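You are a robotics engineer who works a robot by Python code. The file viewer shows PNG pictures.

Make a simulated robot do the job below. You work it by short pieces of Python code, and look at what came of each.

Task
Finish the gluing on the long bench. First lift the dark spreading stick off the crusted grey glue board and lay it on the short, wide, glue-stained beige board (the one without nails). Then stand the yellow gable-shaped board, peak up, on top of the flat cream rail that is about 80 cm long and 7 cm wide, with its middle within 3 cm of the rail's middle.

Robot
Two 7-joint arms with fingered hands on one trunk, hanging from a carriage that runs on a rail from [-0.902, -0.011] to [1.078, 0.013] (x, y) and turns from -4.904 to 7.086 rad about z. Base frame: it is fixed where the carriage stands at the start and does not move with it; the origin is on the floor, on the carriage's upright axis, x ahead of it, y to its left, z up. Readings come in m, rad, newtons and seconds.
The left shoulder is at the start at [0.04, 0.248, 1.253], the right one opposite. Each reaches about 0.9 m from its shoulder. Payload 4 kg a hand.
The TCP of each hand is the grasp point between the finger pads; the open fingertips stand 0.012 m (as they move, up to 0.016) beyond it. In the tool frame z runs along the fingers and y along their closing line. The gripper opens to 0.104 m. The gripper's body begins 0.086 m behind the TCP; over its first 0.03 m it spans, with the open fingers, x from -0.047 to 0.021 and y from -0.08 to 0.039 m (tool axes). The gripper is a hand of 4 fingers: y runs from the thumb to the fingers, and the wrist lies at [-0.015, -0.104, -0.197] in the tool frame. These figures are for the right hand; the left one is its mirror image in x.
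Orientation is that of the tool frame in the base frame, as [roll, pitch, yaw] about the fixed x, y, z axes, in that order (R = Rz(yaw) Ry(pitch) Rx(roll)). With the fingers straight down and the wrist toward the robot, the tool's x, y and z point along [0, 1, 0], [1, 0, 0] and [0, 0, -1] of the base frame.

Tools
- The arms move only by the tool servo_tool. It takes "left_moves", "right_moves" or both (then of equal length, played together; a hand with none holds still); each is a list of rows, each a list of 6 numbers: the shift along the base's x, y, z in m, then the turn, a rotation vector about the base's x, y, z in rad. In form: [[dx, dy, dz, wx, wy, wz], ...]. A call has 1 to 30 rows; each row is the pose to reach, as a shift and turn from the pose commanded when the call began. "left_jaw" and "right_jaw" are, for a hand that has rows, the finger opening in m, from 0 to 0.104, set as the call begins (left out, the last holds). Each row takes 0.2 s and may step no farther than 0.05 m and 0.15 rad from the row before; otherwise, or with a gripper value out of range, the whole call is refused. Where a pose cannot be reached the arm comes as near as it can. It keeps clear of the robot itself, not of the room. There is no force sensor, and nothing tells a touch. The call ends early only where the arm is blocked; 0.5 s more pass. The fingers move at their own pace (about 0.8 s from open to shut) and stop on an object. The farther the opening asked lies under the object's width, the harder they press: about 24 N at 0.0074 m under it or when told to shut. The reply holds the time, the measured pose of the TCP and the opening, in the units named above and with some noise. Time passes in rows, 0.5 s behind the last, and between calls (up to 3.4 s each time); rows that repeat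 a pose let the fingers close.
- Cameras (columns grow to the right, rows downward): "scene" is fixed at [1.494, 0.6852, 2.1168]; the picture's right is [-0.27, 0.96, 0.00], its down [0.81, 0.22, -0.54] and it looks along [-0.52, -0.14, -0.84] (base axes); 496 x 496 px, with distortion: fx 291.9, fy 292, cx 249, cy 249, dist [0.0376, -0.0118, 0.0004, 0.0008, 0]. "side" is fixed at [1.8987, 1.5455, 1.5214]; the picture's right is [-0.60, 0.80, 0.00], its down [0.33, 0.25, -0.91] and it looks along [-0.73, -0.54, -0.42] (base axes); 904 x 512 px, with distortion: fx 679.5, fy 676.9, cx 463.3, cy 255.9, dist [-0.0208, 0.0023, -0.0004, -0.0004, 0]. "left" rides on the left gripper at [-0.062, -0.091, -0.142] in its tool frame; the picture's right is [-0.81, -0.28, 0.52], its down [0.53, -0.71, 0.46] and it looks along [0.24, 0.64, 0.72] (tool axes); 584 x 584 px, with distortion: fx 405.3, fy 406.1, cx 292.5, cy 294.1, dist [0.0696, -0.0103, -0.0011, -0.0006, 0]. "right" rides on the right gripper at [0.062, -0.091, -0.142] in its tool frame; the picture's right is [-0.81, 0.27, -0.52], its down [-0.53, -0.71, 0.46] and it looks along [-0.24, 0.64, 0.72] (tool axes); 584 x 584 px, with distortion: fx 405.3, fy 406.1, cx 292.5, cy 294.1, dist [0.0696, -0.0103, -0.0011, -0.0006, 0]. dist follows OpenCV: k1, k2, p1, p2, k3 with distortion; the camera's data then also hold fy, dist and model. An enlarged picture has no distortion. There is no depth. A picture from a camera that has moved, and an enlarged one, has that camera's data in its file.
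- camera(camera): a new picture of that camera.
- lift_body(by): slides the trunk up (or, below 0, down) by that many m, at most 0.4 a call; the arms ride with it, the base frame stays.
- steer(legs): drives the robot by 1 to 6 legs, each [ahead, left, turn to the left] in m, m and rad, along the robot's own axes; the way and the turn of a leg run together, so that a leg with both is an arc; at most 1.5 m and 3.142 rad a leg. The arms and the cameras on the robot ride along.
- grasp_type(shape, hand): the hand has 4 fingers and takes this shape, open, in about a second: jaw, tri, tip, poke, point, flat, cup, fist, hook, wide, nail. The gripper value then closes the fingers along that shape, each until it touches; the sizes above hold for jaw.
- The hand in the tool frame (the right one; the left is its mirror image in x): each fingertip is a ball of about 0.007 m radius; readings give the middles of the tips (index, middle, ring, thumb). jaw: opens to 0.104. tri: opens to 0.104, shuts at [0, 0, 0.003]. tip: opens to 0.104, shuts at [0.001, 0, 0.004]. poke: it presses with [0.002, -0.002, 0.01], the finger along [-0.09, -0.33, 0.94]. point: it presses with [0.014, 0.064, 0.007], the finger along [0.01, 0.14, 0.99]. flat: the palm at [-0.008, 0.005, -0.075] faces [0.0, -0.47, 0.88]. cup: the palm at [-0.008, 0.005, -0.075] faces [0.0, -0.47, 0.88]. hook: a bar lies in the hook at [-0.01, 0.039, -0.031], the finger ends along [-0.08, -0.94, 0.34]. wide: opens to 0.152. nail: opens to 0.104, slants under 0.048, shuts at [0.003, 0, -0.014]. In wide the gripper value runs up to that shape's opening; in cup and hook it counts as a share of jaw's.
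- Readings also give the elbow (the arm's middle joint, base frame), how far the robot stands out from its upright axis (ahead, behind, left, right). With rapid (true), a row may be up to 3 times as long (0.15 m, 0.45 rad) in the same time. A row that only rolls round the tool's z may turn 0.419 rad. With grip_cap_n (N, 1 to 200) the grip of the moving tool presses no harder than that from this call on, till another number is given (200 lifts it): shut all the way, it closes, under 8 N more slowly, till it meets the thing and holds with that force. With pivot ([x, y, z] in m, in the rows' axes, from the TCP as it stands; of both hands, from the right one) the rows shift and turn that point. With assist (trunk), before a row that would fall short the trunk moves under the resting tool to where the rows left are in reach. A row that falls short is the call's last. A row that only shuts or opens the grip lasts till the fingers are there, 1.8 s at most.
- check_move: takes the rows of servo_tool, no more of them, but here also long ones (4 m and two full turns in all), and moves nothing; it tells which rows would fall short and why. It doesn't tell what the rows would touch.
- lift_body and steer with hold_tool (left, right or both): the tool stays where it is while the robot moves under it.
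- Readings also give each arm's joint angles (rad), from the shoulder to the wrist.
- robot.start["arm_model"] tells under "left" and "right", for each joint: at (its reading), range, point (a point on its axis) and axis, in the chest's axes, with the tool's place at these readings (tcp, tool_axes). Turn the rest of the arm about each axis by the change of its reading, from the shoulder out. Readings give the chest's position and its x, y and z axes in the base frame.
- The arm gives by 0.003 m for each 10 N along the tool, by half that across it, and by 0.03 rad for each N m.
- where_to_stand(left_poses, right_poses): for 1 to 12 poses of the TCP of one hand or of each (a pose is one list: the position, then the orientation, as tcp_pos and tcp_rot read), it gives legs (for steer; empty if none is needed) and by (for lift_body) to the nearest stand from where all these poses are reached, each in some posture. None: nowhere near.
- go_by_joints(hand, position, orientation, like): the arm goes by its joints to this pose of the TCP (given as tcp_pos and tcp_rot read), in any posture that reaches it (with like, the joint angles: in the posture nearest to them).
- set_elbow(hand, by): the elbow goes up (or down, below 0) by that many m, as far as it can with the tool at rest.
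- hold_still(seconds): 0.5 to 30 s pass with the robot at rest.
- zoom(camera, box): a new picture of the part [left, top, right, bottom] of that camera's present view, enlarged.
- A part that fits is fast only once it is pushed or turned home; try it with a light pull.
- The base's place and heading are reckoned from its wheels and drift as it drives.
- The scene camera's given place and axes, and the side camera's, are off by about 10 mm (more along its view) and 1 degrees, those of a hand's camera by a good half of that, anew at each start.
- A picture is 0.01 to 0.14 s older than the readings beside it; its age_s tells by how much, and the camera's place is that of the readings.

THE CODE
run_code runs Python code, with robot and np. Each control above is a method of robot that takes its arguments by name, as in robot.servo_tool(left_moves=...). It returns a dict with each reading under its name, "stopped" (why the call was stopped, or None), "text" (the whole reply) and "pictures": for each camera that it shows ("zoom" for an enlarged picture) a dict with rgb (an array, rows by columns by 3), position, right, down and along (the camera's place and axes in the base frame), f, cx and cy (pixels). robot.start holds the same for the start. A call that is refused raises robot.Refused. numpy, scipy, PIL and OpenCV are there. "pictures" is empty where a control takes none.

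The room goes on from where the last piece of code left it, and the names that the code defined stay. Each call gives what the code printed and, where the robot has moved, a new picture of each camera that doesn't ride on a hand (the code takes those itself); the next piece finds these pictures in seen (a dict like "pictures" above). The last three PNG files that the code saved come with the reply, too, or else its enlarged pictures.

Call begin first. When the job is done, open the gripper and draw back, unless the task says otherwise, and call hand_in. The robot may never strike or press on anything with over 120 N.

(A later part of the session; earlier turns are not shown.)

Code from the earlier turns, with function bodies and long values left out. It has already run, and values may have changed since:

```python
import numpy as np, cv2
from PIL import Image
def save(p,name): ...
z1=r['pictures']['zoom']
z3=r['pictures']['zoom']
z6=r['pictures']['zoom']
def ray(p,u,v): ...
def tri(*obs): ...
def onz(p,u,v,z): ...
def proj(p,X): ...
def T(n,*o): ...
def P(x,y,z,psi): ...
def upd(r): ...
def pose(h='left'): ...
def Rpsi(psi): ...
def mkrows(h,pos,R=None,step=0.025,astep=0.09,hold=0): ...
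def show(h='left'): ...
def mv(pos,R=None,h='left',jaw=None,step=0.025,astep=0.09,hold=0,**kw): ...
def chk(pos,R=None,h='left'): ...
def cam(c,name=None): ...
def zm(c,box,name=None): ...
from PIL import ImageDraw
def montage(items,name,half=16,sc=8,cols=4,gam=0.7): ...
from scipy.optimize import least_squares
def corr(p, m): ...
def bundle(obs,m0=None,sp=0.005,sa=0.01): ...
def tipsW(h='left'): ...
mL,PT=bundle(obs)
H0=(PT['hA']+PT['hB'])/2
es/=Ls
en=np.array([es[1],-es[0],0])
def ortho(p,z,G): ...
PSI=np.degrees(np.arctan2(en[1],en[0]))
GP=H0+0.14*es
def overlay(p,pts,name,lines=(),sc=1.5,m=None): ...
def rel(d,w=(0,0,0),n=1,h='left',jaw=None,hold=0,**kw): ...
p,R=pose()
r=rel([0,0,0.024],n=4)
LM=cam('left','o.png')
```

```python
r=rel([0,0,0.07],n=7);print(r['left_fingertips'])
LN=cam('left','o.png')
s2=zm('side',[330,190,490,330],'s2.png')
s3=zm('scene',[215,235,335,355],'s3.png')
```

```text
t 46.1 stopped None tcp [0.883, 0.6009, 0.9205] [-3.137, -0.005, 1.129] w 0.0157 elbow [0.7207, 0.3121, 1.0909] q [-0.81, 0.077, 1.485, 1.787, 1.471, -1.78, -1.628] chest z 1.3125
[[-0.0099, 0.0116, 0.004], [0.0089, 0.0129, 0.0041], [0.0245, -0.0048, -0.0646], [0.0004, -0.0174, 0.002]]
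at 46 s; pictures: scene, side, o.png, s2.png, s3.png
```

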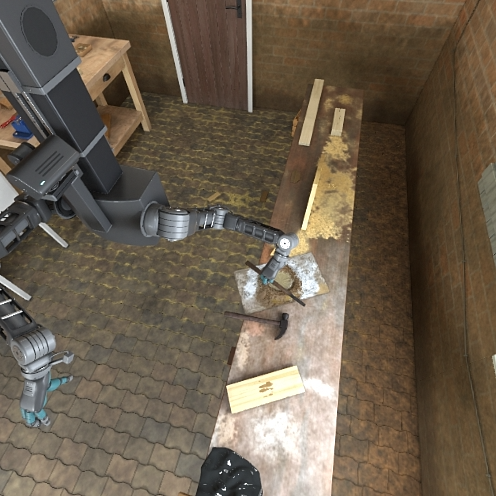

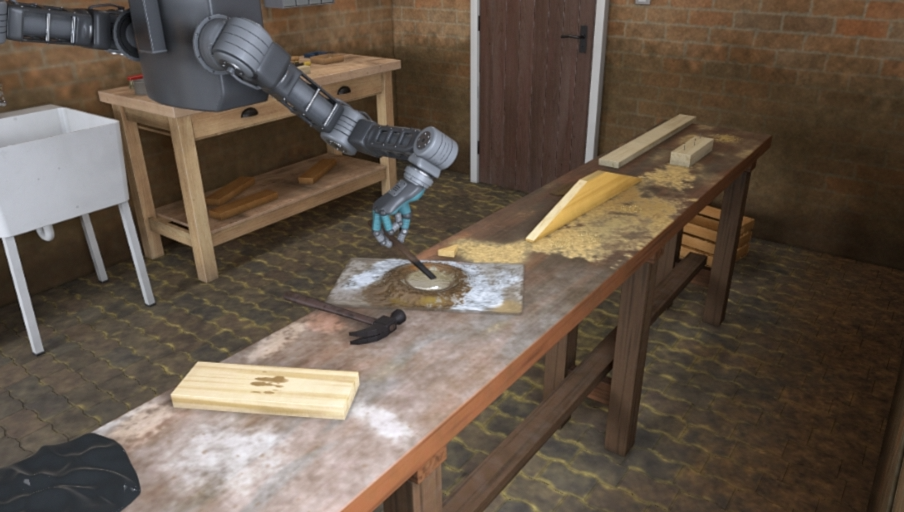

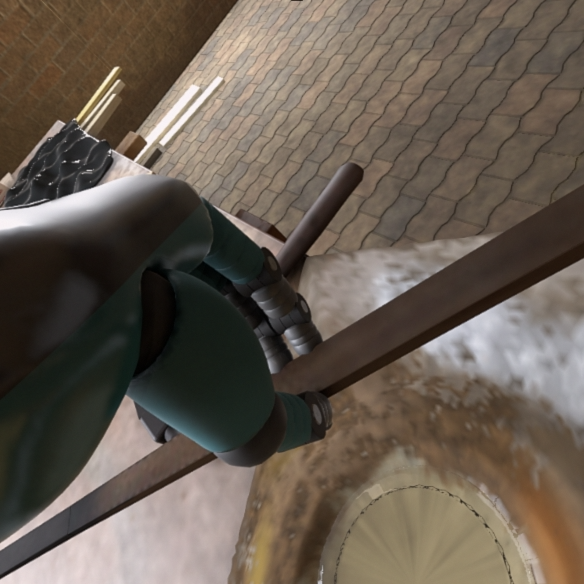

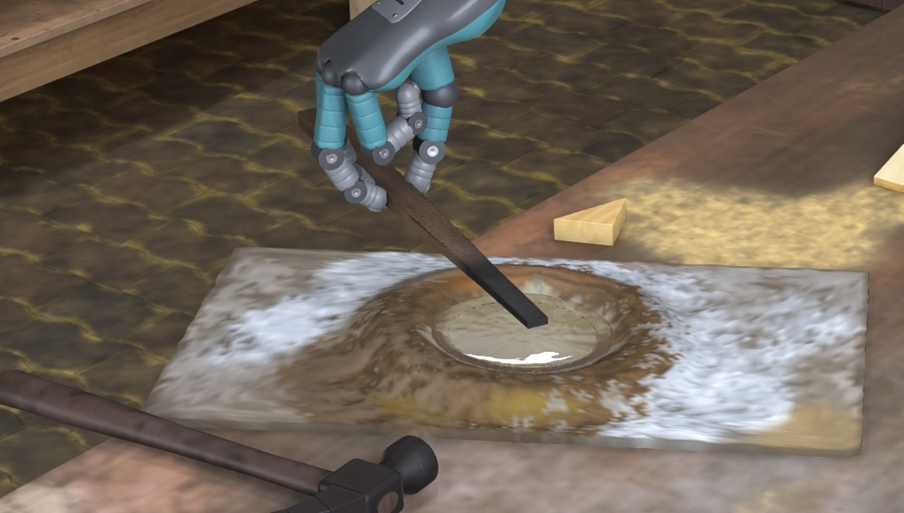

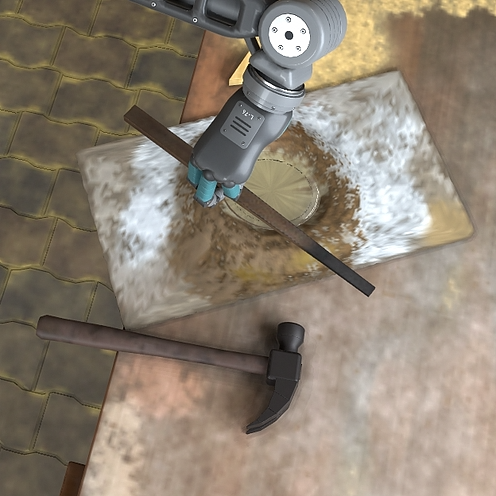

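```python
def fitcam(items,sp=0.015,sa=0.02):
    def f(m):
        return np.concatenate([m[:3]/sp,m[3:]/sa]+[(proj(corr(p,m),X)[0]-[u,v])/1.5 for p,u,v,X in items])
    s=least_squares(f,np.zeros(6),x_scale=0.01);print(s.x,np.round(s.fun[6:]*1.5,1));return s.x
tipM=(PT['tipA']+PT['tipB'])/2
mSide=fitcam([(z6,203,157,PT['b1']),(z6,760,192,PT['b2']),(z6,709,310,PT['b3']),(z6,108,271,PT['b4']),(z1,521,332,tipM),(z1,338,138,H0)])
mScene=fitcam([(z3,120,408,PT['b1']),(z3,303,355,PT['b2']),(z3,326,421,PT['b3']),(z3,134,478,PT['b4']),(z3,317,220,tipM),(z3,172,109,H0)])
p,R=pose()
tp=T('tip',(corr(s2,mSide),538,321),(corr(s3,mScene),372,292))
hd=T('handle',(corr(s2,mSide),310,110),(corr(s3,mScene),129,112))
print(R.inv().apply(tp-p),R.inv().apply(hd-p))
print('hammer end before',onz(corr(z3,mScene),115,219,0.815),'after',onz(corr(s3,mScene),38,326,0.815))
print('glue c2 before',onz(corr(z3,mScene),342,60,0.805),'after',onz(corr(s3,mScene),399,70,0.805))
print('glue c1 before',onz(corr(z3,mScene),136,111,0.805),'after',onz(corr(s3,mScene),77,151,0.805))
```

```text
[-0.011   0.0081  0.0019  0.0028  0.0123  0.0077] [ 0.2 -0.3  0.  -0.1 -0.9  2.9  0.6 -1.2  0.8 -3.8 -0.8  2.3]
[-0.0043 -0.0016 -0.0101  0.0036 -0.0017  0.0149] [-0.2 -0.7  0.1 -0.  -0.5  0.7  0.4  0.4  0.7 -0.3 -0.5 -0.1]
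tip [0.9684 0.7827 0.917 ] [0.0001 0.0001]
handle [0.8224 0.4782 0.9226] [0.0009 0.0009]
[ 0.2008 -0.0005  0.0045] [-0.1368 -0.0023 -0.0028]
hammer end before [1.0559 0.4329 0.815 ] after [1.059  0.4328 0.815 ]
glue c2 before [0.6167 0.7746 0.805 ] after [0.6095 0.7785 0.805 ]
glue c1 before [0.8331 0.4048 0.805 ] after [0.8274 0.4099 0.805 ]
at 46 s; pictures: none, as the robot has not moved
```

```python
BC=np.mean([PT[k] for k in('b1','b2','b3','b4')],0)
bd=(PT['b2']-PT['b1']+PT['b3']-PT['b4']);bd[2]=0;bd/=np.linalg.norm(bd)
PS2=np.degrees(np.arctan2(bd[1],bd[0]))-90;TP=BC-0.024*bd;print(BC,PS2,TP)
chk([TP[0],TP[1],0.92],Rpsi(PS2))
mv([TP[0],TP[1],0.92],Rpsi(PS2),step=0.017,astep=0.05)
chk([TP[0],TP[1],0.835],Rpsi(PS2))
mv([TP[0],TP[1],0.865],Rpsi(PS2),step=0.012)
LO=cam('left');overlay(LO,tipsW(),'o.png',[(PT['b1'],PT['b2']),(PT['b2'],PT['b3']),(PT['b3'],PT['b4']),(PT['b4'],PT['b1'])],m=mL)
s2=zm('side',[150,290,400,440],'s2.png')
```

```text
[1.3176 0.6884 0.8263] 29.508398499217805 [1.3294 0.6675 0.8263]
every row is in reach
left fingertips at the last pose, as now bent (base frame): [[1.343, 0.665, 0.916], [1.335, 0.68, 0.916], [1.313, 0.687, 0.985], [1.313, 0.658, 0.918]]
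t 52.0 stopped None tcp [1.3272, 0.6688, 0.9206] [-3.138, 0.0, 2.081] w 0.0149 elbow [0.9809, 0.3986, 1.0185] q [0.016, 0.38, 0.778, 1.66, 0.405, -1.302, -0.206] chest z 1.3124
every row is in reach
left fingertips at the last pose, as now bent (base frame): [[1.345, 0.664, 0.83], [1.337, 0.679, 0.829], [1.315, 0.685, 0.899], [1.315, 0.657, 0.831]]
t 53.4 stopped None tcp [1.3299, 0.6646, 0.865] [-3.139, 0.002, 2.088] w 0.0155 elbow [0.9782, 0.385, 1.0159] q [0.007, 0.34, 0.756, 1.555, 0.389, -1.162, -0.23] chest z 1.3124
at 53 s; pictures: scene, side, o.png, s2.png
```

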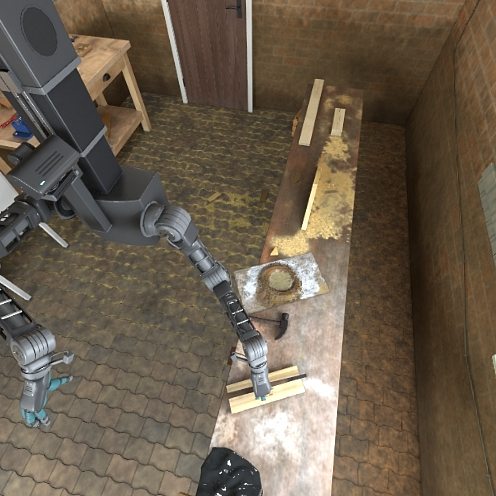

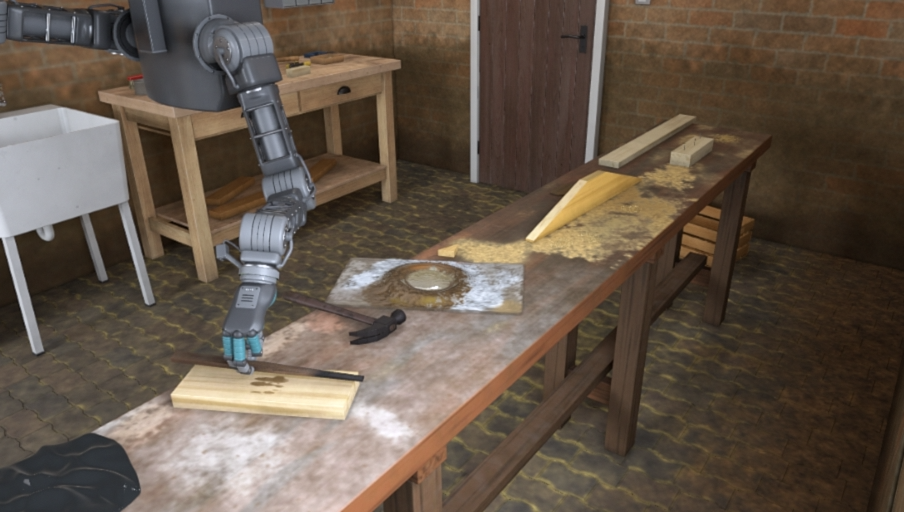

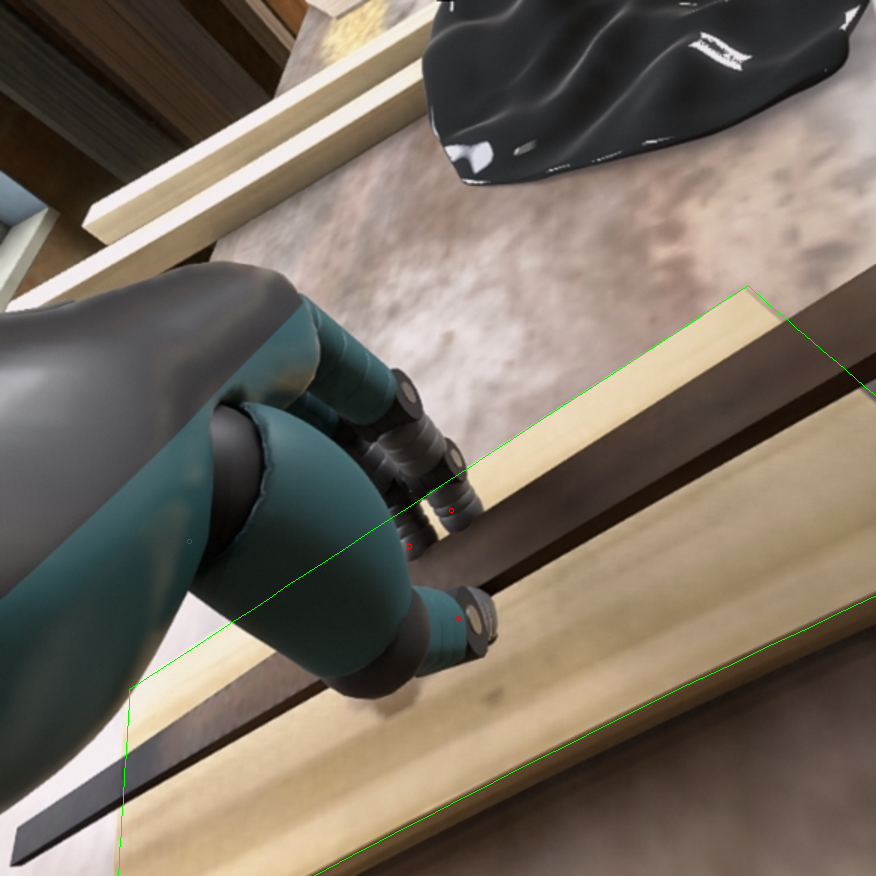

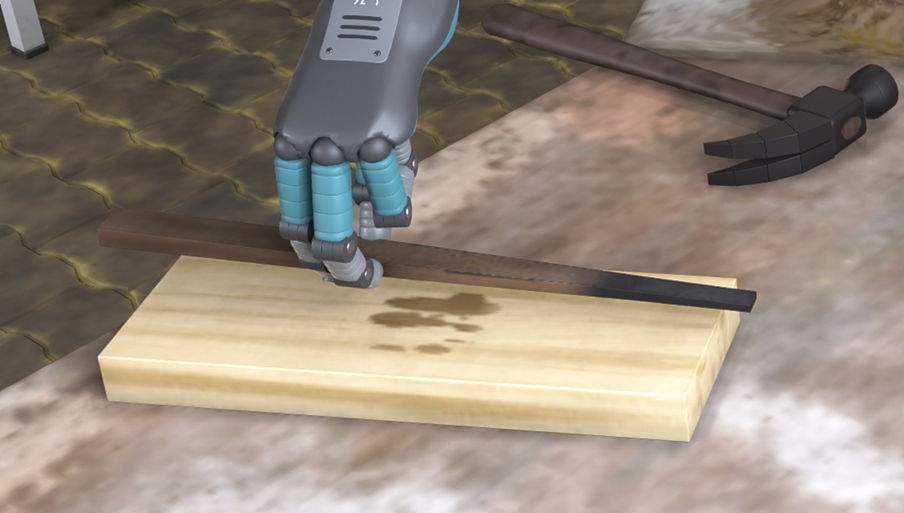

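```python
p,R=pose()
rel([TP[0]-p[0],TP[1]-p[1],0.845-p[2]],n=4)
s1=zm('side',[150,290,400,440],'s1.png')
p,R=pose()
r=rel([0,0,0.8375-p[2]],n=3);print(tipsW())
LO=cam('left','o.png')
s2=zm('side',[150,290,400,440],'s2.png')
```

```text
t 54.5 stopped None tcp [1.3314, 0.6675, 0.8435] [-3.139, 0.002, 2.088] w 0.0155 elbow [0.977, 0.3845, 1.0119] q [0.01, 0.339, 0.75, 1.496, 0.394, -1.108, -0.25] chest z 1.3124
t 55.5 stopped None tcp [1.3316, 0.6692, 0.8404] [3.139, 0.001, 2.088] w 0.0162 elbow [0.9773, 0.3855, 1.0109] q [0.007, 0.335, 0.75, 1.485, 0.398, -1.089, -0.257] chest z 1.3124
[[1.3473 0.6677 0.8378]
 [1.3376 0.6829 0.8361]
 [1.3151 0.6881 0.905 ]
 [1.3157 0.6606 0.8369]]
at 56 s; pictures: scene, side, s1.png, o.png, s2.png
```

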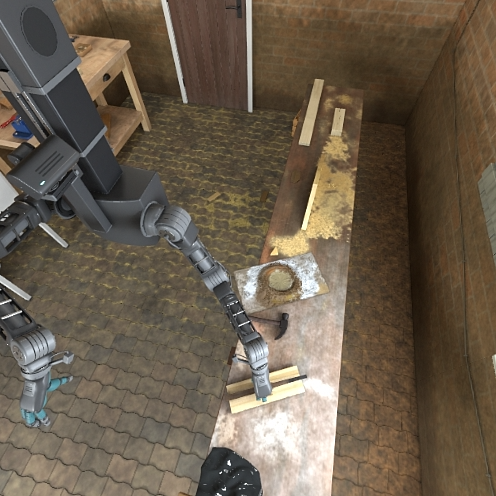

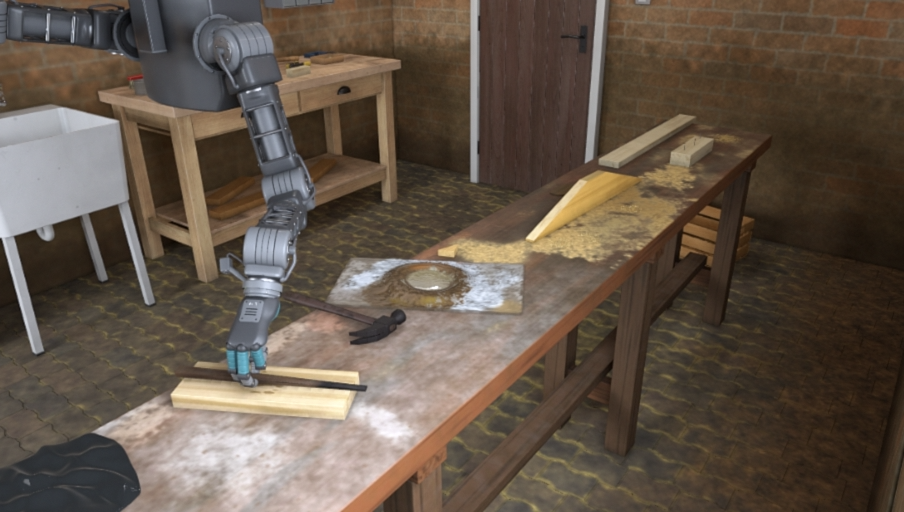

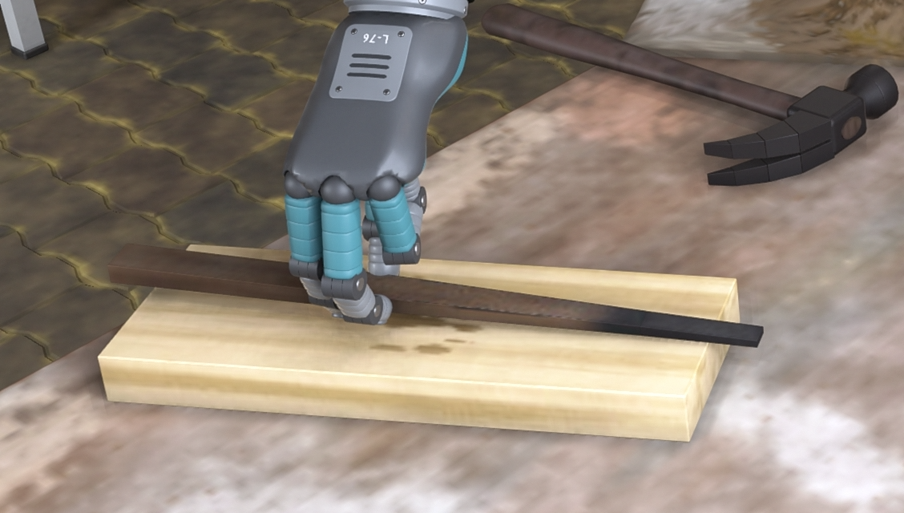

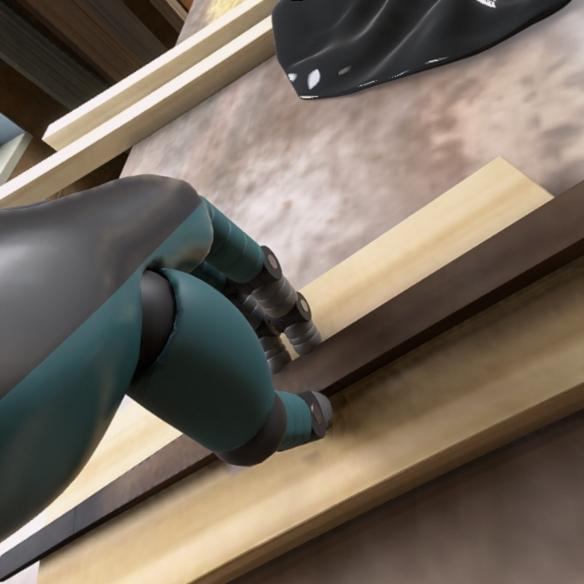

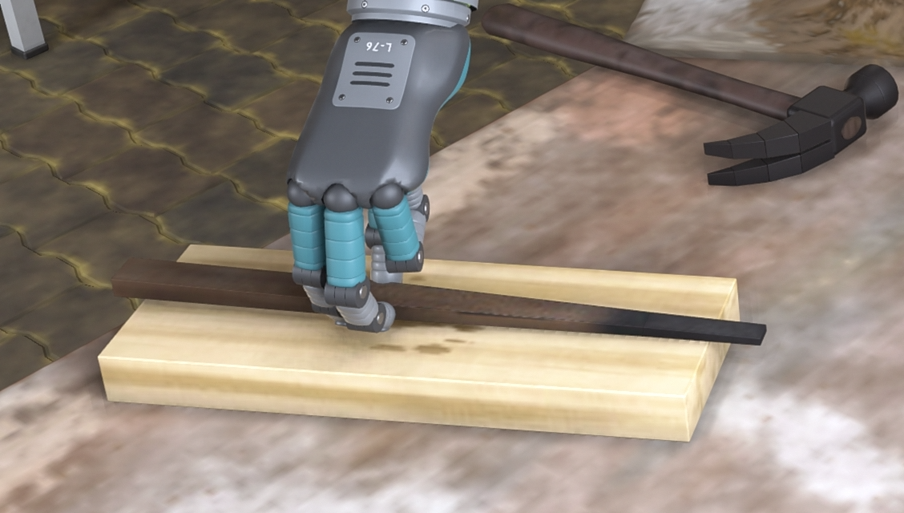

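```python
rel([0,0,0.002],hold=3,jaw=0.036)
s1=zm('side',[150,290,400,440],'s1.png')
rel([0,0,0.12],n=8)
s2=zm('side',[150,290,400,440],'s2.png')
LO=cam('left','o.png')
```

```text
t 56.8 stopped None tcp [1.3315, 0.6692, 0.8404] [-3.142, 0.003, 2.087] w 0.0393 elbow [0.9772, 0.3869, 1.0148] q [0.009, 0.337, 0.75, 1.484, 0.398, -1.093, -0.257] chest z 1.3124
t 58.9 stopped None tcp [1.3309, 0.6668, 0.96] [3.14, 0.001, 2.087] w 0.0353 elbow [0.9888, 0.406, 1.023] q [0.045, 0.412, 0.784, 1.723, 0.401, -1.398, -0.171] chest z 1.312
at 59 s; pictures: scene, side, s1.png, s2.png, o.png
```

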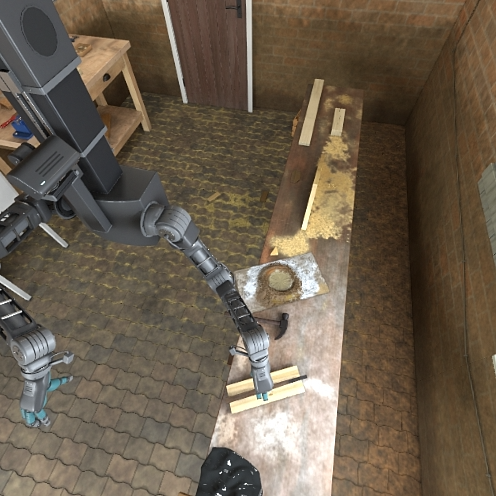

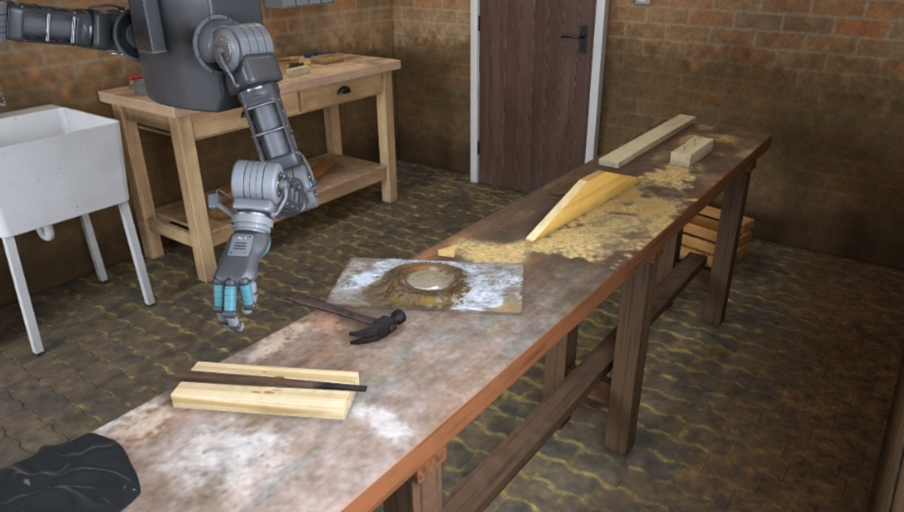

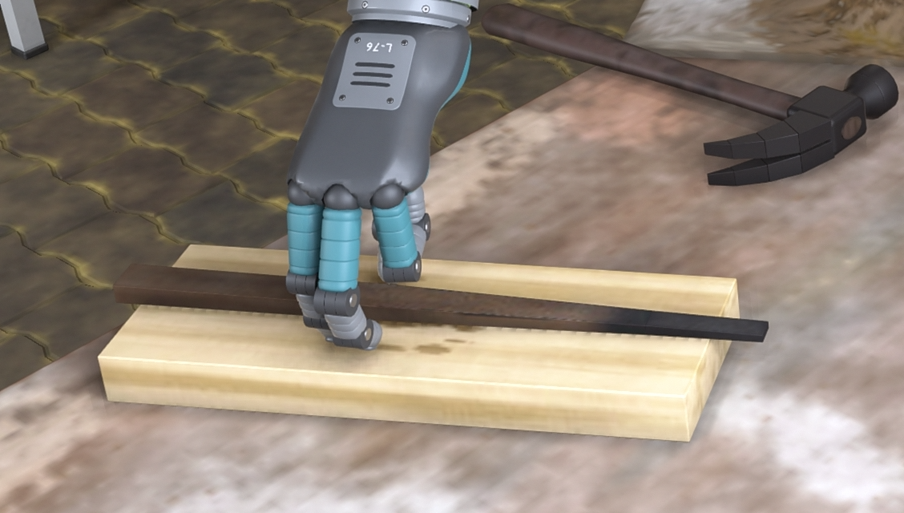

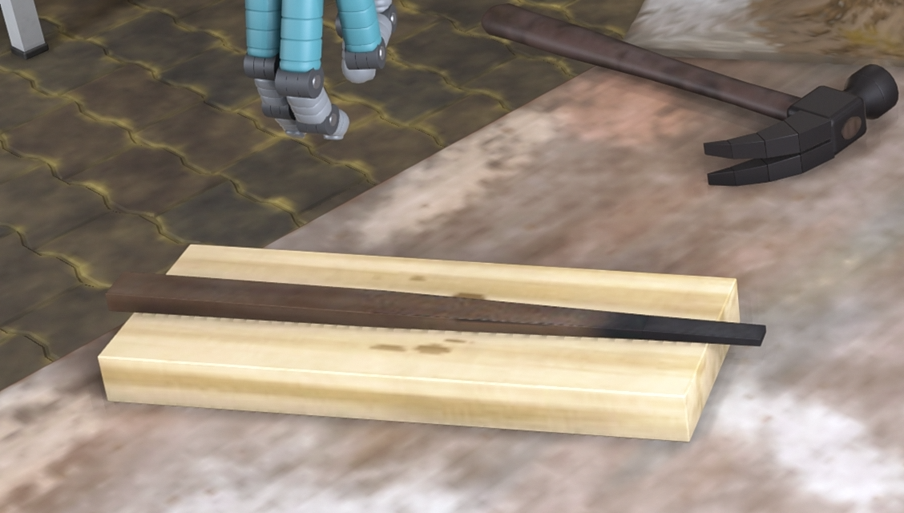

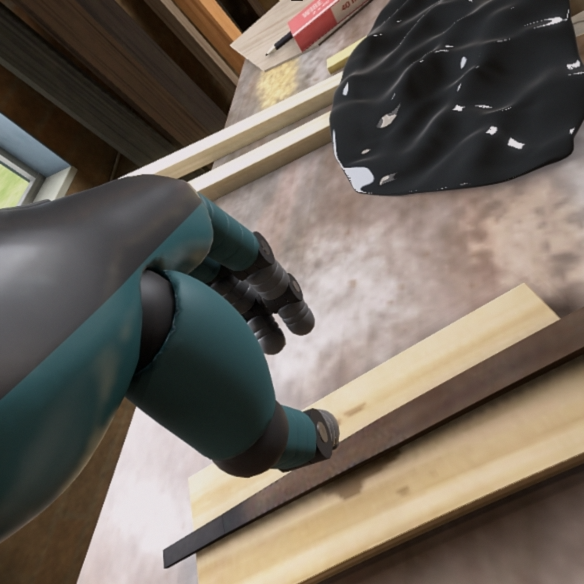

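```python
mv([1.33,0.62,1.08],Rpsi(20))
upd(robot.grasp_type(shape='jaw',hand='left'))
chk([1.38,-0.30,1.16],Rpsi(0),h='right')
mv([1.38,-0.30,1.16],Rpsi(0),h='right')
chk([1.42,0.33,1.10],Rpsi(0))
```

```text
t 60.4 stopped None tcp [1.3301, 0.622, 1.0818] [-3.141, -0.002, 1.922] w 0.0353 elbow [1.0104, 0.4431, 1.05] q [0.124, 0.538, 0.766, 1.925, 0.543, -1.726, -0.161] chest z 1.312
every row is in reach
right fingertips at the last pose, as now bent (base frame): [[1.437, -0.294, 1.156], [1.438, -0.311, 1.155], [1.438, -0.328, 1.159], [1.32, -0.3, 1.157]]
t 65.4 stopped None tcp [1.3783, -0.3003, 1.1585] [3.139, -0.003, 1.573] w 0.1033 elbow [1.0178, -0.557, 1.3307] q [1.934, 1.473, -1.806, 2.311, -1.958, 1.215, -2.229] chest z 1.3131
every row is in reach
left fingertips at the last pose, as now bent (base frame): [[1.475, 0.324, 1.095], [1.478, 0.341, 1.095], [1.479, 0.357, 1.099], [1.359, 0.33, 1.097]]
at 65 s; pictures: scene, side
```

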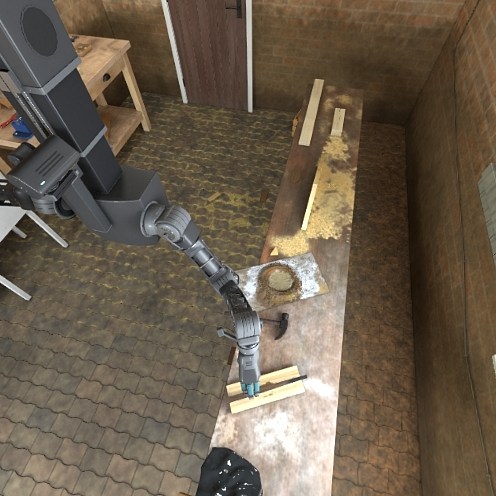

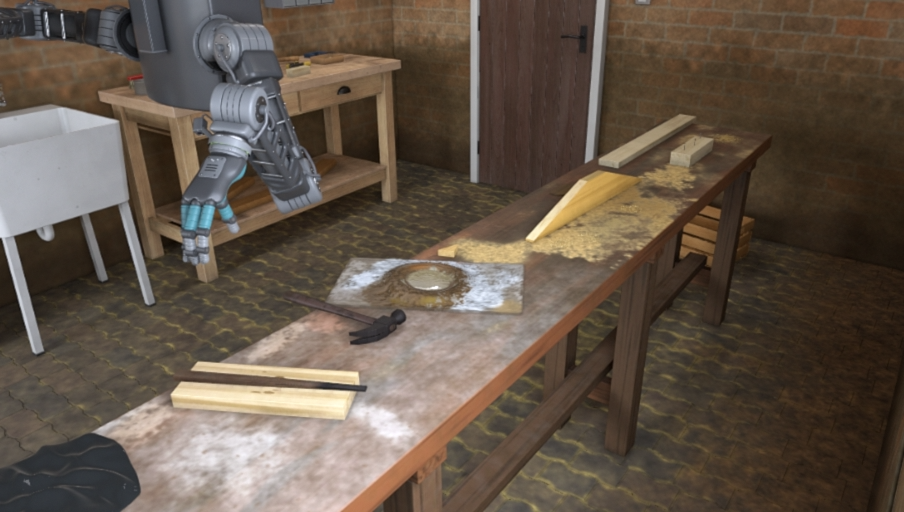

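```python
mv([1.44,0.33,1.10],Rpsi(0))
r=upd(robot.set_elbow(hand='left',by=0.10));show()
r=upd(robot.steer(legs=[[-0.48,-0.004,0.0],[0,0,np.pi/2-0.005]]));print(r['text'])
```

```text
t 68.5 stopped None tcp [1.4392, 0.3292, 1.0989] [-3.138, -0.007, 1.57] w 0.103 elbow [1.0937, 0.3753, 1.0422] q [0.374, 0.349, 0.072, 2.098, 0.365, -1.82, 0.112] chest z 1.3133
t 70.1 stopped None tcp [1.4402, 0.3286, 1.0986] [3.141, 0.002, 1.571] w 0.103 elbow [1.0674, 0.5122, 1.1427] q [0.44, 0.92, -0.262, 2.098, 0.778, -1.52, 0.564] chest z 1.3131
t: 76.6
left_tcp_pos: [0.1585, 0.546, 1.0981]
left_tcp_rot: [3.139, 0.003, 3.09]
left_width: 0.103
left_shape: jaw
left_fingertips: [[-0.0065, 0.0563, 0.0043], [0.0108, 0.0586, 0.0038], [0.0276, 0.0592, -0.0005], [0.0003, -0.0607, 0.0022]]
left_joint angles: [0.438, 0.92, -0.26, 2.098, 0.777, -1.52, 0.564]
left_elbow: [-0.0446, 0.1829, 1.1443]
right_tcp_pos: [0.7832, 0.4513, 1.1582]
right_tcp_rot: [-3.141, 0.001, 3.092]
right_width: 0.1033
right_shape: jaw
right_fingertips: [[0.0062, 0.058, 0.0034], [-0.0108, 0.0596, 0.0037], [-0.0282, 0.0587, 0.0004], [0.0, -0.0586, 0.0022]]
right_joint angles: [1.934, 1.47, -1.808, 2.311, -1.958, 1.216, -2.227]
right_elbow: [1.0188, 0.0772, 1.3294]
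trunk travel left (down, up): [-0.435, 0.328]
robot x, y, heading: [0.4496, 0.0073, 1.521]
stands out: [0.603, 0.094, 0.585, 0.639]
chest position: [0.4481, 0.0049, 1.3131]
chest axes: [[0.0495, 0.9988, 0.0], [-0.9988, 0.0495, -0.0001], [-0.0001, 0.0, 1.0]]
at 77 s; pictures: scene, side
```

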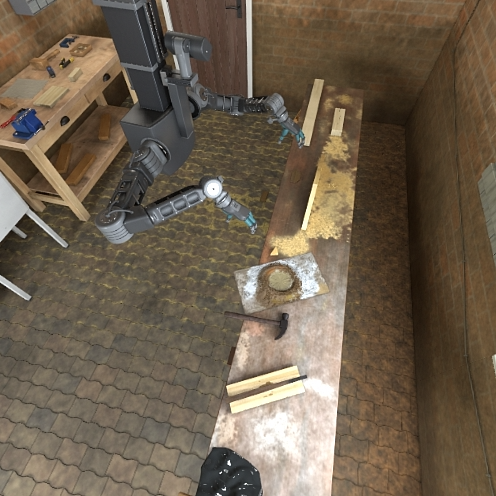

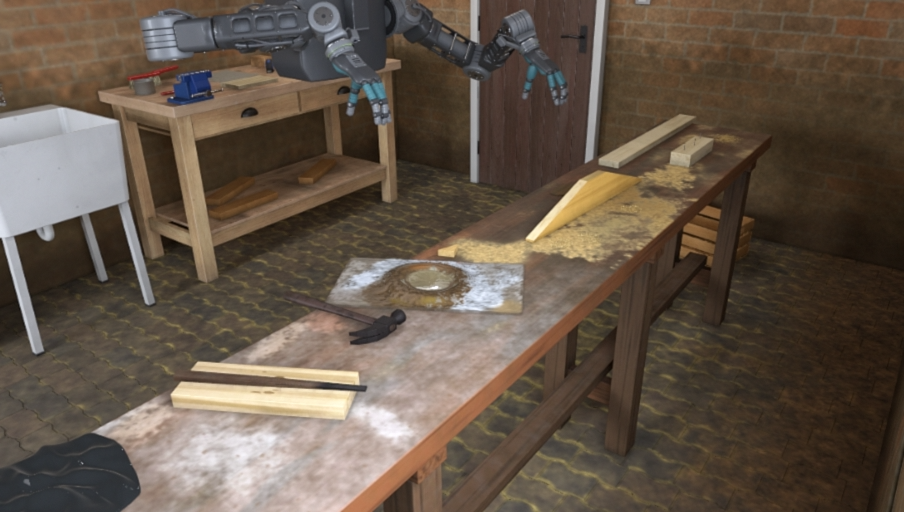

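```python
mv([0.33,0.62,1.06],Rpsi(90));GA=cam('left','ga.png')
mv([0.08,0.62,1.08],Rpsi(90));GB=cam('left','gb.png')
chk([-0.2,0.60,1.08],Rpsi(100))
mv([-0.2,0.60,1.08],Rpsi(100));GC=cam('left','gc.png')
```

```text
t 78.7 stopped None tcp [0.3295, 0.622, 1.0628] [-3.138, -0.003, -3.14] w 0.103 elbow [0.0916, 0.2867, 1.1133] q [0.764, 0.445, -0.67, 1.766, 0.396, -1.599, 0.724] chest z 1.3131
t 81.4 stopped None tcp [0.0796, 0.6167, 1.0793] [-3.14, -0.001, -3.14] w 0.103 elbow [-0.0449, 0.2026, 1.1511] q [0.545, 0.908, -0.29, 1.765, 0.799, -1.384, 0.382] chest z 1.3134
every row is in reach
left fingertips at the last pose, as now bent (base frame): [[-0.204, 0.658, 1.075], [-0.221, 0.658, 1.075], [-0.237, 0.657, 1.079], [-0.19, 0.543, 1.077]]
t 84.3 stopped None tcp [-0.198, 0.6028, 1.0789] [3.138, 0.006, -2.973] w 0.103 elbow [-0.0796, 0.1738, 1.1991] q [0.522, 1.096, -0.065, 1.194, 1.052, -1.199, -0.099] chest z 1.3134
at 84 s; pictures: scene, side, ga.png, gb.png, gc.png
```

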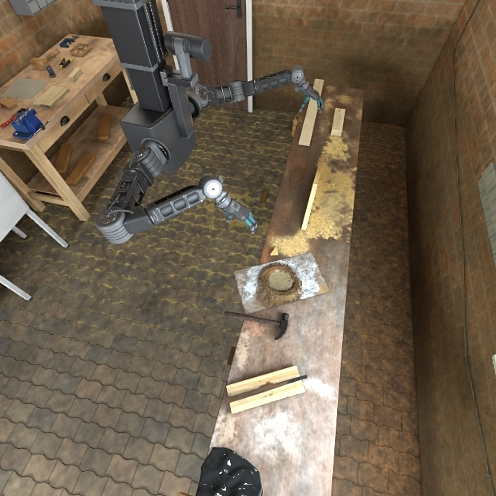

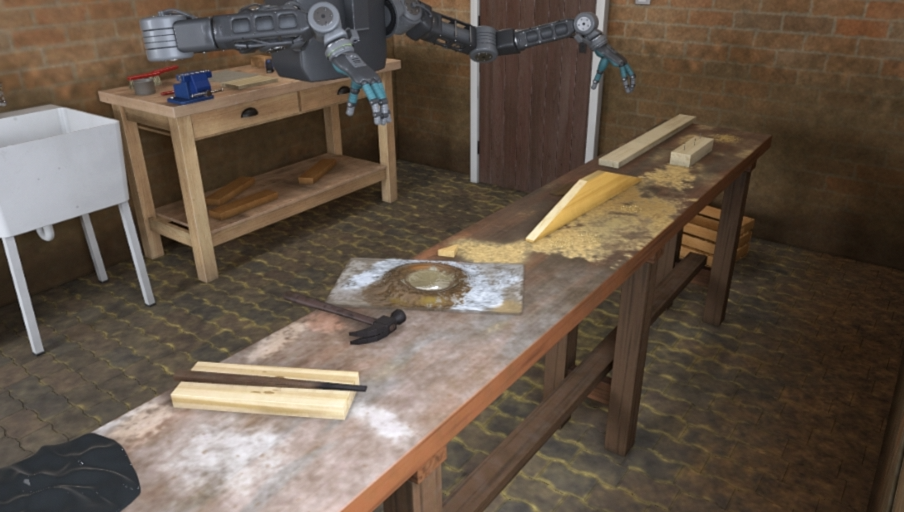

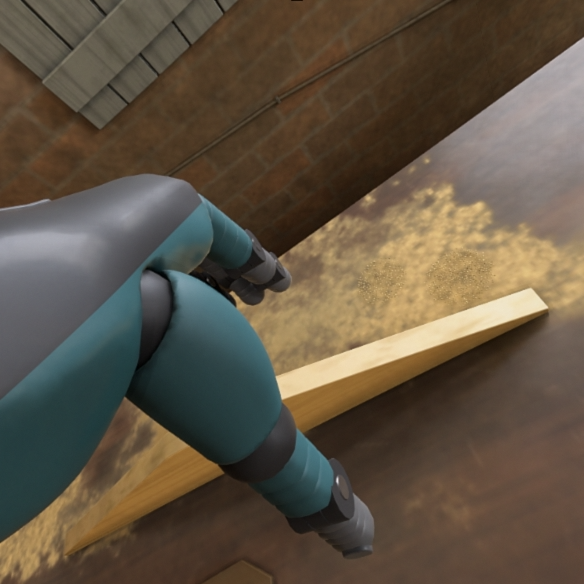

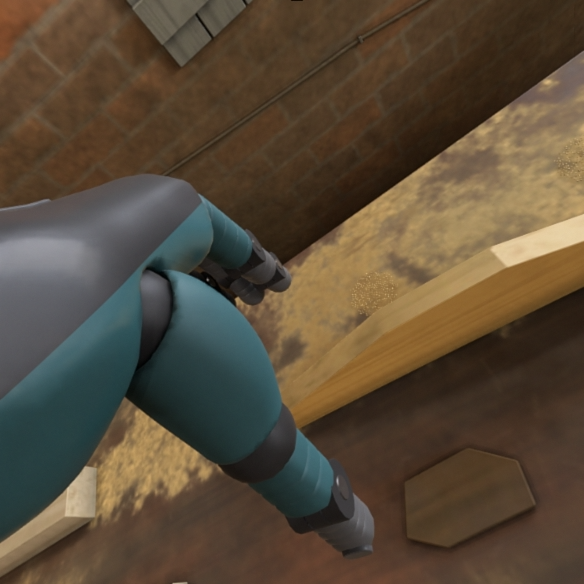

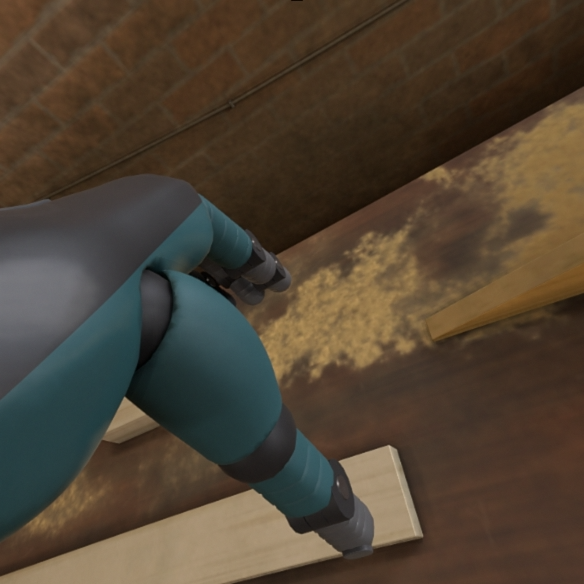

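```python
mv([-0.10,0.52,1.03],Rpsi(95));GD=cam('left','gd.png')
mv([0.16,0.68,1.07],Rpsi(90));GE=cam('left','ge.png')
mv([0.44,0.56,1.03],Rpsi(90));GF=cam('left','gf.png')
```

```text
t 86.0 stopped None tcp [-0.1006, 0.5168, 1.029] [-3.141, -0.005, -3.052] w 0.103 elbow [-0.0913, 0.0616, 1.1641] q [-0.246, 1.07, 0.412, 1.768, 1.026, -1.14, 0.129] chest z 1.3136
t 89.2 stopped None tcp [0.1596, 0.6822, 1.0724] [-3.139, -0.001, 3.141] w 0.103 elbow [0.0259, 0.2725, 1.1439] q [0.775, 0.661, -0.48, 1.56, 0.628, -1.408, 0.414] chest z 1.313
t 92.3 stopped None tcp [0.4403, 0.561, 1.028] [3.138, 0.003, -3.14] w 0.103 elbow [0.1478, 0.2853, 1.0863] q [0.716, 0.267, -0.848, 1.813, 0.209, -1.677, 0.916] chest z 1.3132
at 92 s; pictures: scene, side, gd.png, ge.png, gf.png
```

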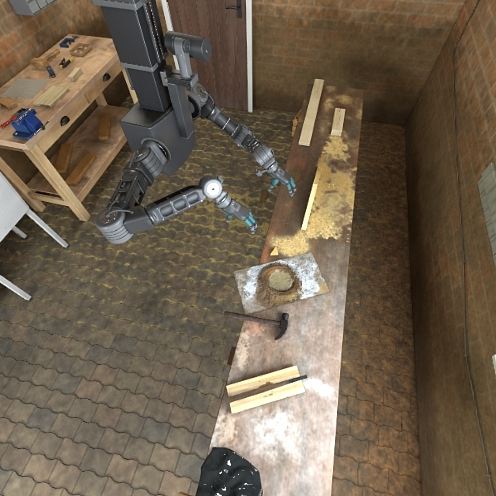

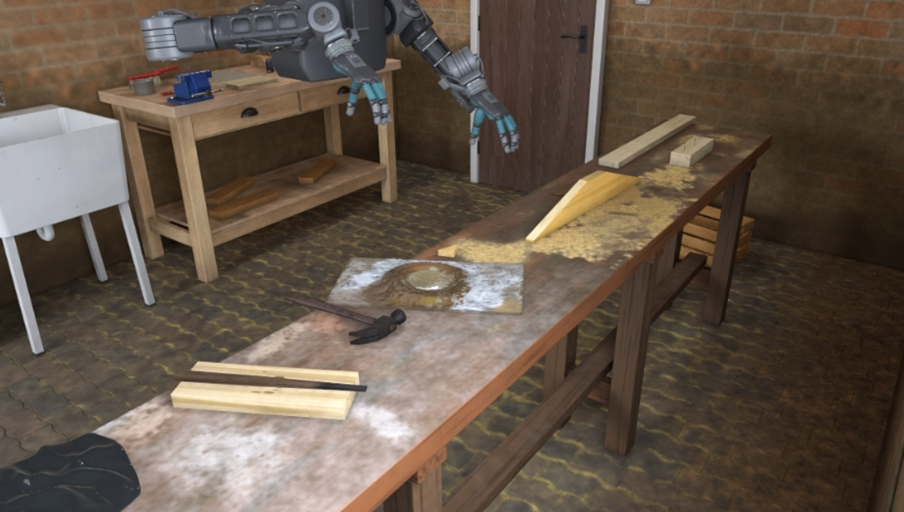

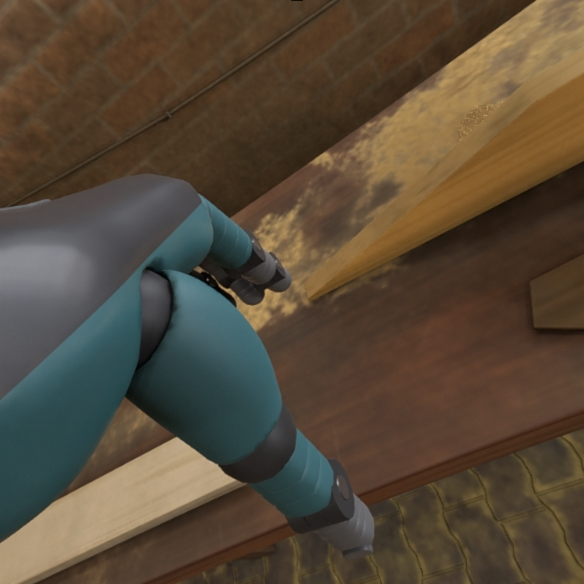

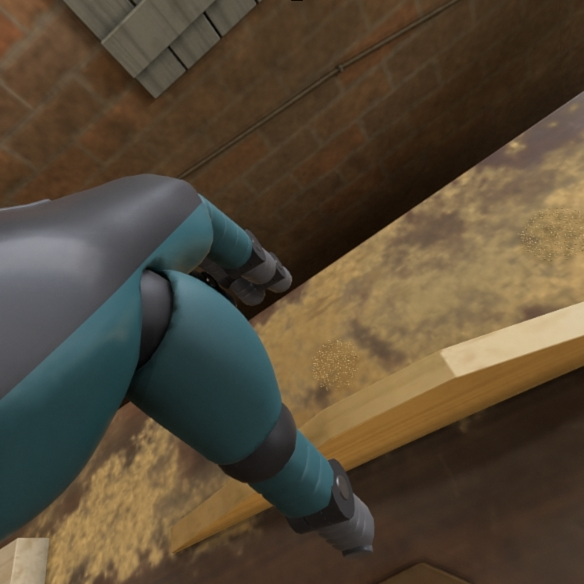

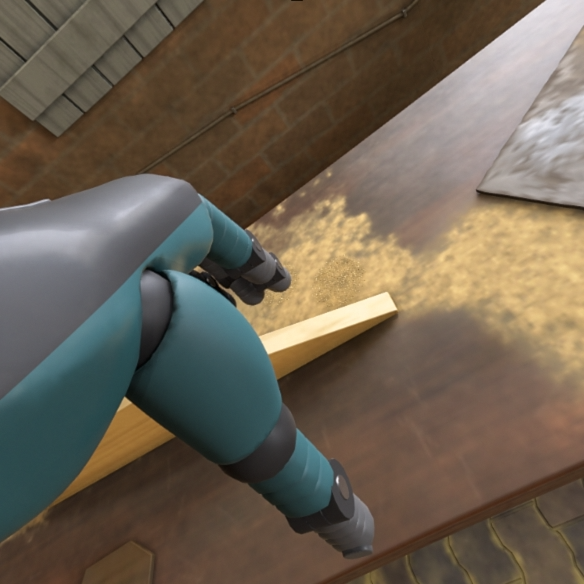

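```python
items=[('GA eF',GA,531,288),('GA eN',GA,549,309),('GF eF',GF,387,292),('GF eN',GF,397,310),('GB pF',GB,491,247),('GB pN',GB,503,267),('GE pF',GE,441,351),('GE pN',GE,455,377),
('GB qN',GB,383,336),('GD qN',GD,533,105),('GC wN',GC,433,341),('GD wN',GD,311,298),('GE wN',GE,175,552),('GA wN',GA,66,555),('GC r1',GC,390,445),('GC r2',GC,418,538)]
montage(items,'m.png',cols=4,half=18,sc=7,gam=0.9)
```

```text
at 92 s; pictures: m.png
```

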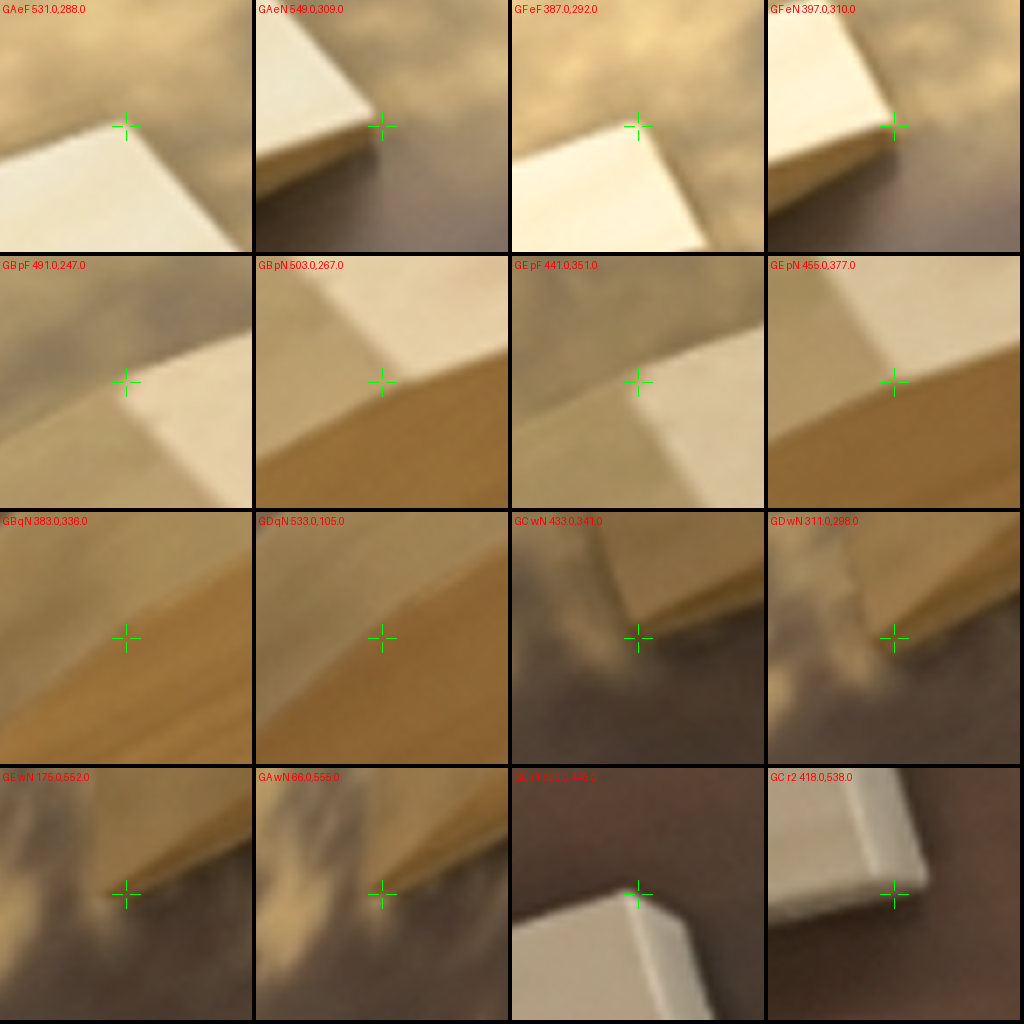

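```python
og={'eF':[(GA,530.5,287),(GF,387,291)],'eN':[(GA,548.3,307.3),(GF,397,309.3)],
'pF':[(GB,488.8,248),(GE,439,351)],'pN':[(GB,506.5,267),(GE,456,377)],
'qN':[(GB,383.5,333),(GD,534,100.5)],
'wN':[(GC,432.3,339.5),(GD,308.3,297.5),(GE,171.3,552.5),(GA,64.5,555)]}
GPT={}
for n,o in og.items(): GPT[n]=T(n,*[(corr(p,mL),u,v) for p,u,v in o])
for u,v in((388.5,444.3),(415,535.5)):print(onz(corr(GC,mL),u,v,0.822))
d=GPT['eN']-GPT['wN'];print(np.linalg.norm(d),np.degrees(np.arctan2(d[1],d[0])),(GPT['eN']+GPT['wN'])/2)
```

```text
eF [0.4824 0.7264 0.8041] [0.0006 0.0006]
eN [0.4812 0.7011 0.8033] [0.0005 0.0005]
pF [0.2141 0.7371 0.8958] [0.0003 0.0003]
pN [0.2139 0.7126 0.8958] [0.0002 0.0002]
qN [0.1016 0.7151 0.9006] [0.0008 0.0008]
wN [-0.1643  0.7299  0.8078] [0.0037 0.0012 0.0013 0.0021]
[-0.2393  0.634   0.822 ]
[-0.2394  0.559   0.822 ]
0.6462493910359796 -2.553450848792411 [0.1585 0.7155 0.8056]
at 92 s; pictures: none, as the robot has not moved
```

```python
gd=np.array([np.cos(np.radians(-2.4)),np.sin(np.radians(-2.4)),0]);gn=np.array([-gd[1],gd[0],0])
GC0=(GPT['pF']+GPT['pN'])/2-0.056*gd;print(GC0)
GG=GC0+0.003*gd
mv([GG[0],GG[1]-0.03,1.03],Rpsi(87.6))
upd(robot.lift_body(by=-0.06))
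mv([GG[0],GG[1],0.93],Rpsi(87.6),jaw=0.07,step=0.015,grip_cap_n=200)
chk([GG[0],GG[1],0.86],Rpsi(87.6))
def gable_lines(C,d,zb):
    n=np.array([-d[1],d[0],0]);L=[]
    prof=[(-.323,0),(-.323,.005),(-.056,.097),(.056,.097),(.323,.005),(.323,0),(-.323,0)]
    for s in(-1,1):
        pts=[np.array([C[0],C[1],zb])+a*d+s*0.01225*n+[0,0,h] for a,h in prof]
        L+=list(zip(pts[:-1],pts[1:]))
    return L
GH=cam('left');overlay(GH,tipsW(),'o.png',gable_lines(GC0,gd,0.799),m=mL)
s2=zm('side',[490,90,700,260],'s2.png')
```

```text
[0.158  0.7272 0.8958]
t 95.3 stopped None tcp [0.1592, 0.6986, 1.0327] [-3.137, 0.003, 3.097] w 0.103 elbow [0.0288, 0.272, 1.1373] q [0.764, 0.641, -0.511, 1.45, 0.644, -1.288, 0.344] chest z 1.3132
t 97.7 stopped None tcp [0.1588, 0.7276, 0.9285] [3.138, 0.0, 3.097] w 0.0693 elbow [0.05, 0.284, 1.0743] q [0.798, 0.569, -0.56, 1.255, 0.616, -1.15, 0.293] chest z 1.2531
every row is in reach
left fingertips at the last pose, as now bent (base frame): [[0.171, 0.767, 0.856], [0.154, 0.768, 0.856], [0.138, 0.77, 0.86], [0.161, 0.683, 0.857]]
at 98 s; pictures: scene, side, o.png, s2.png
```

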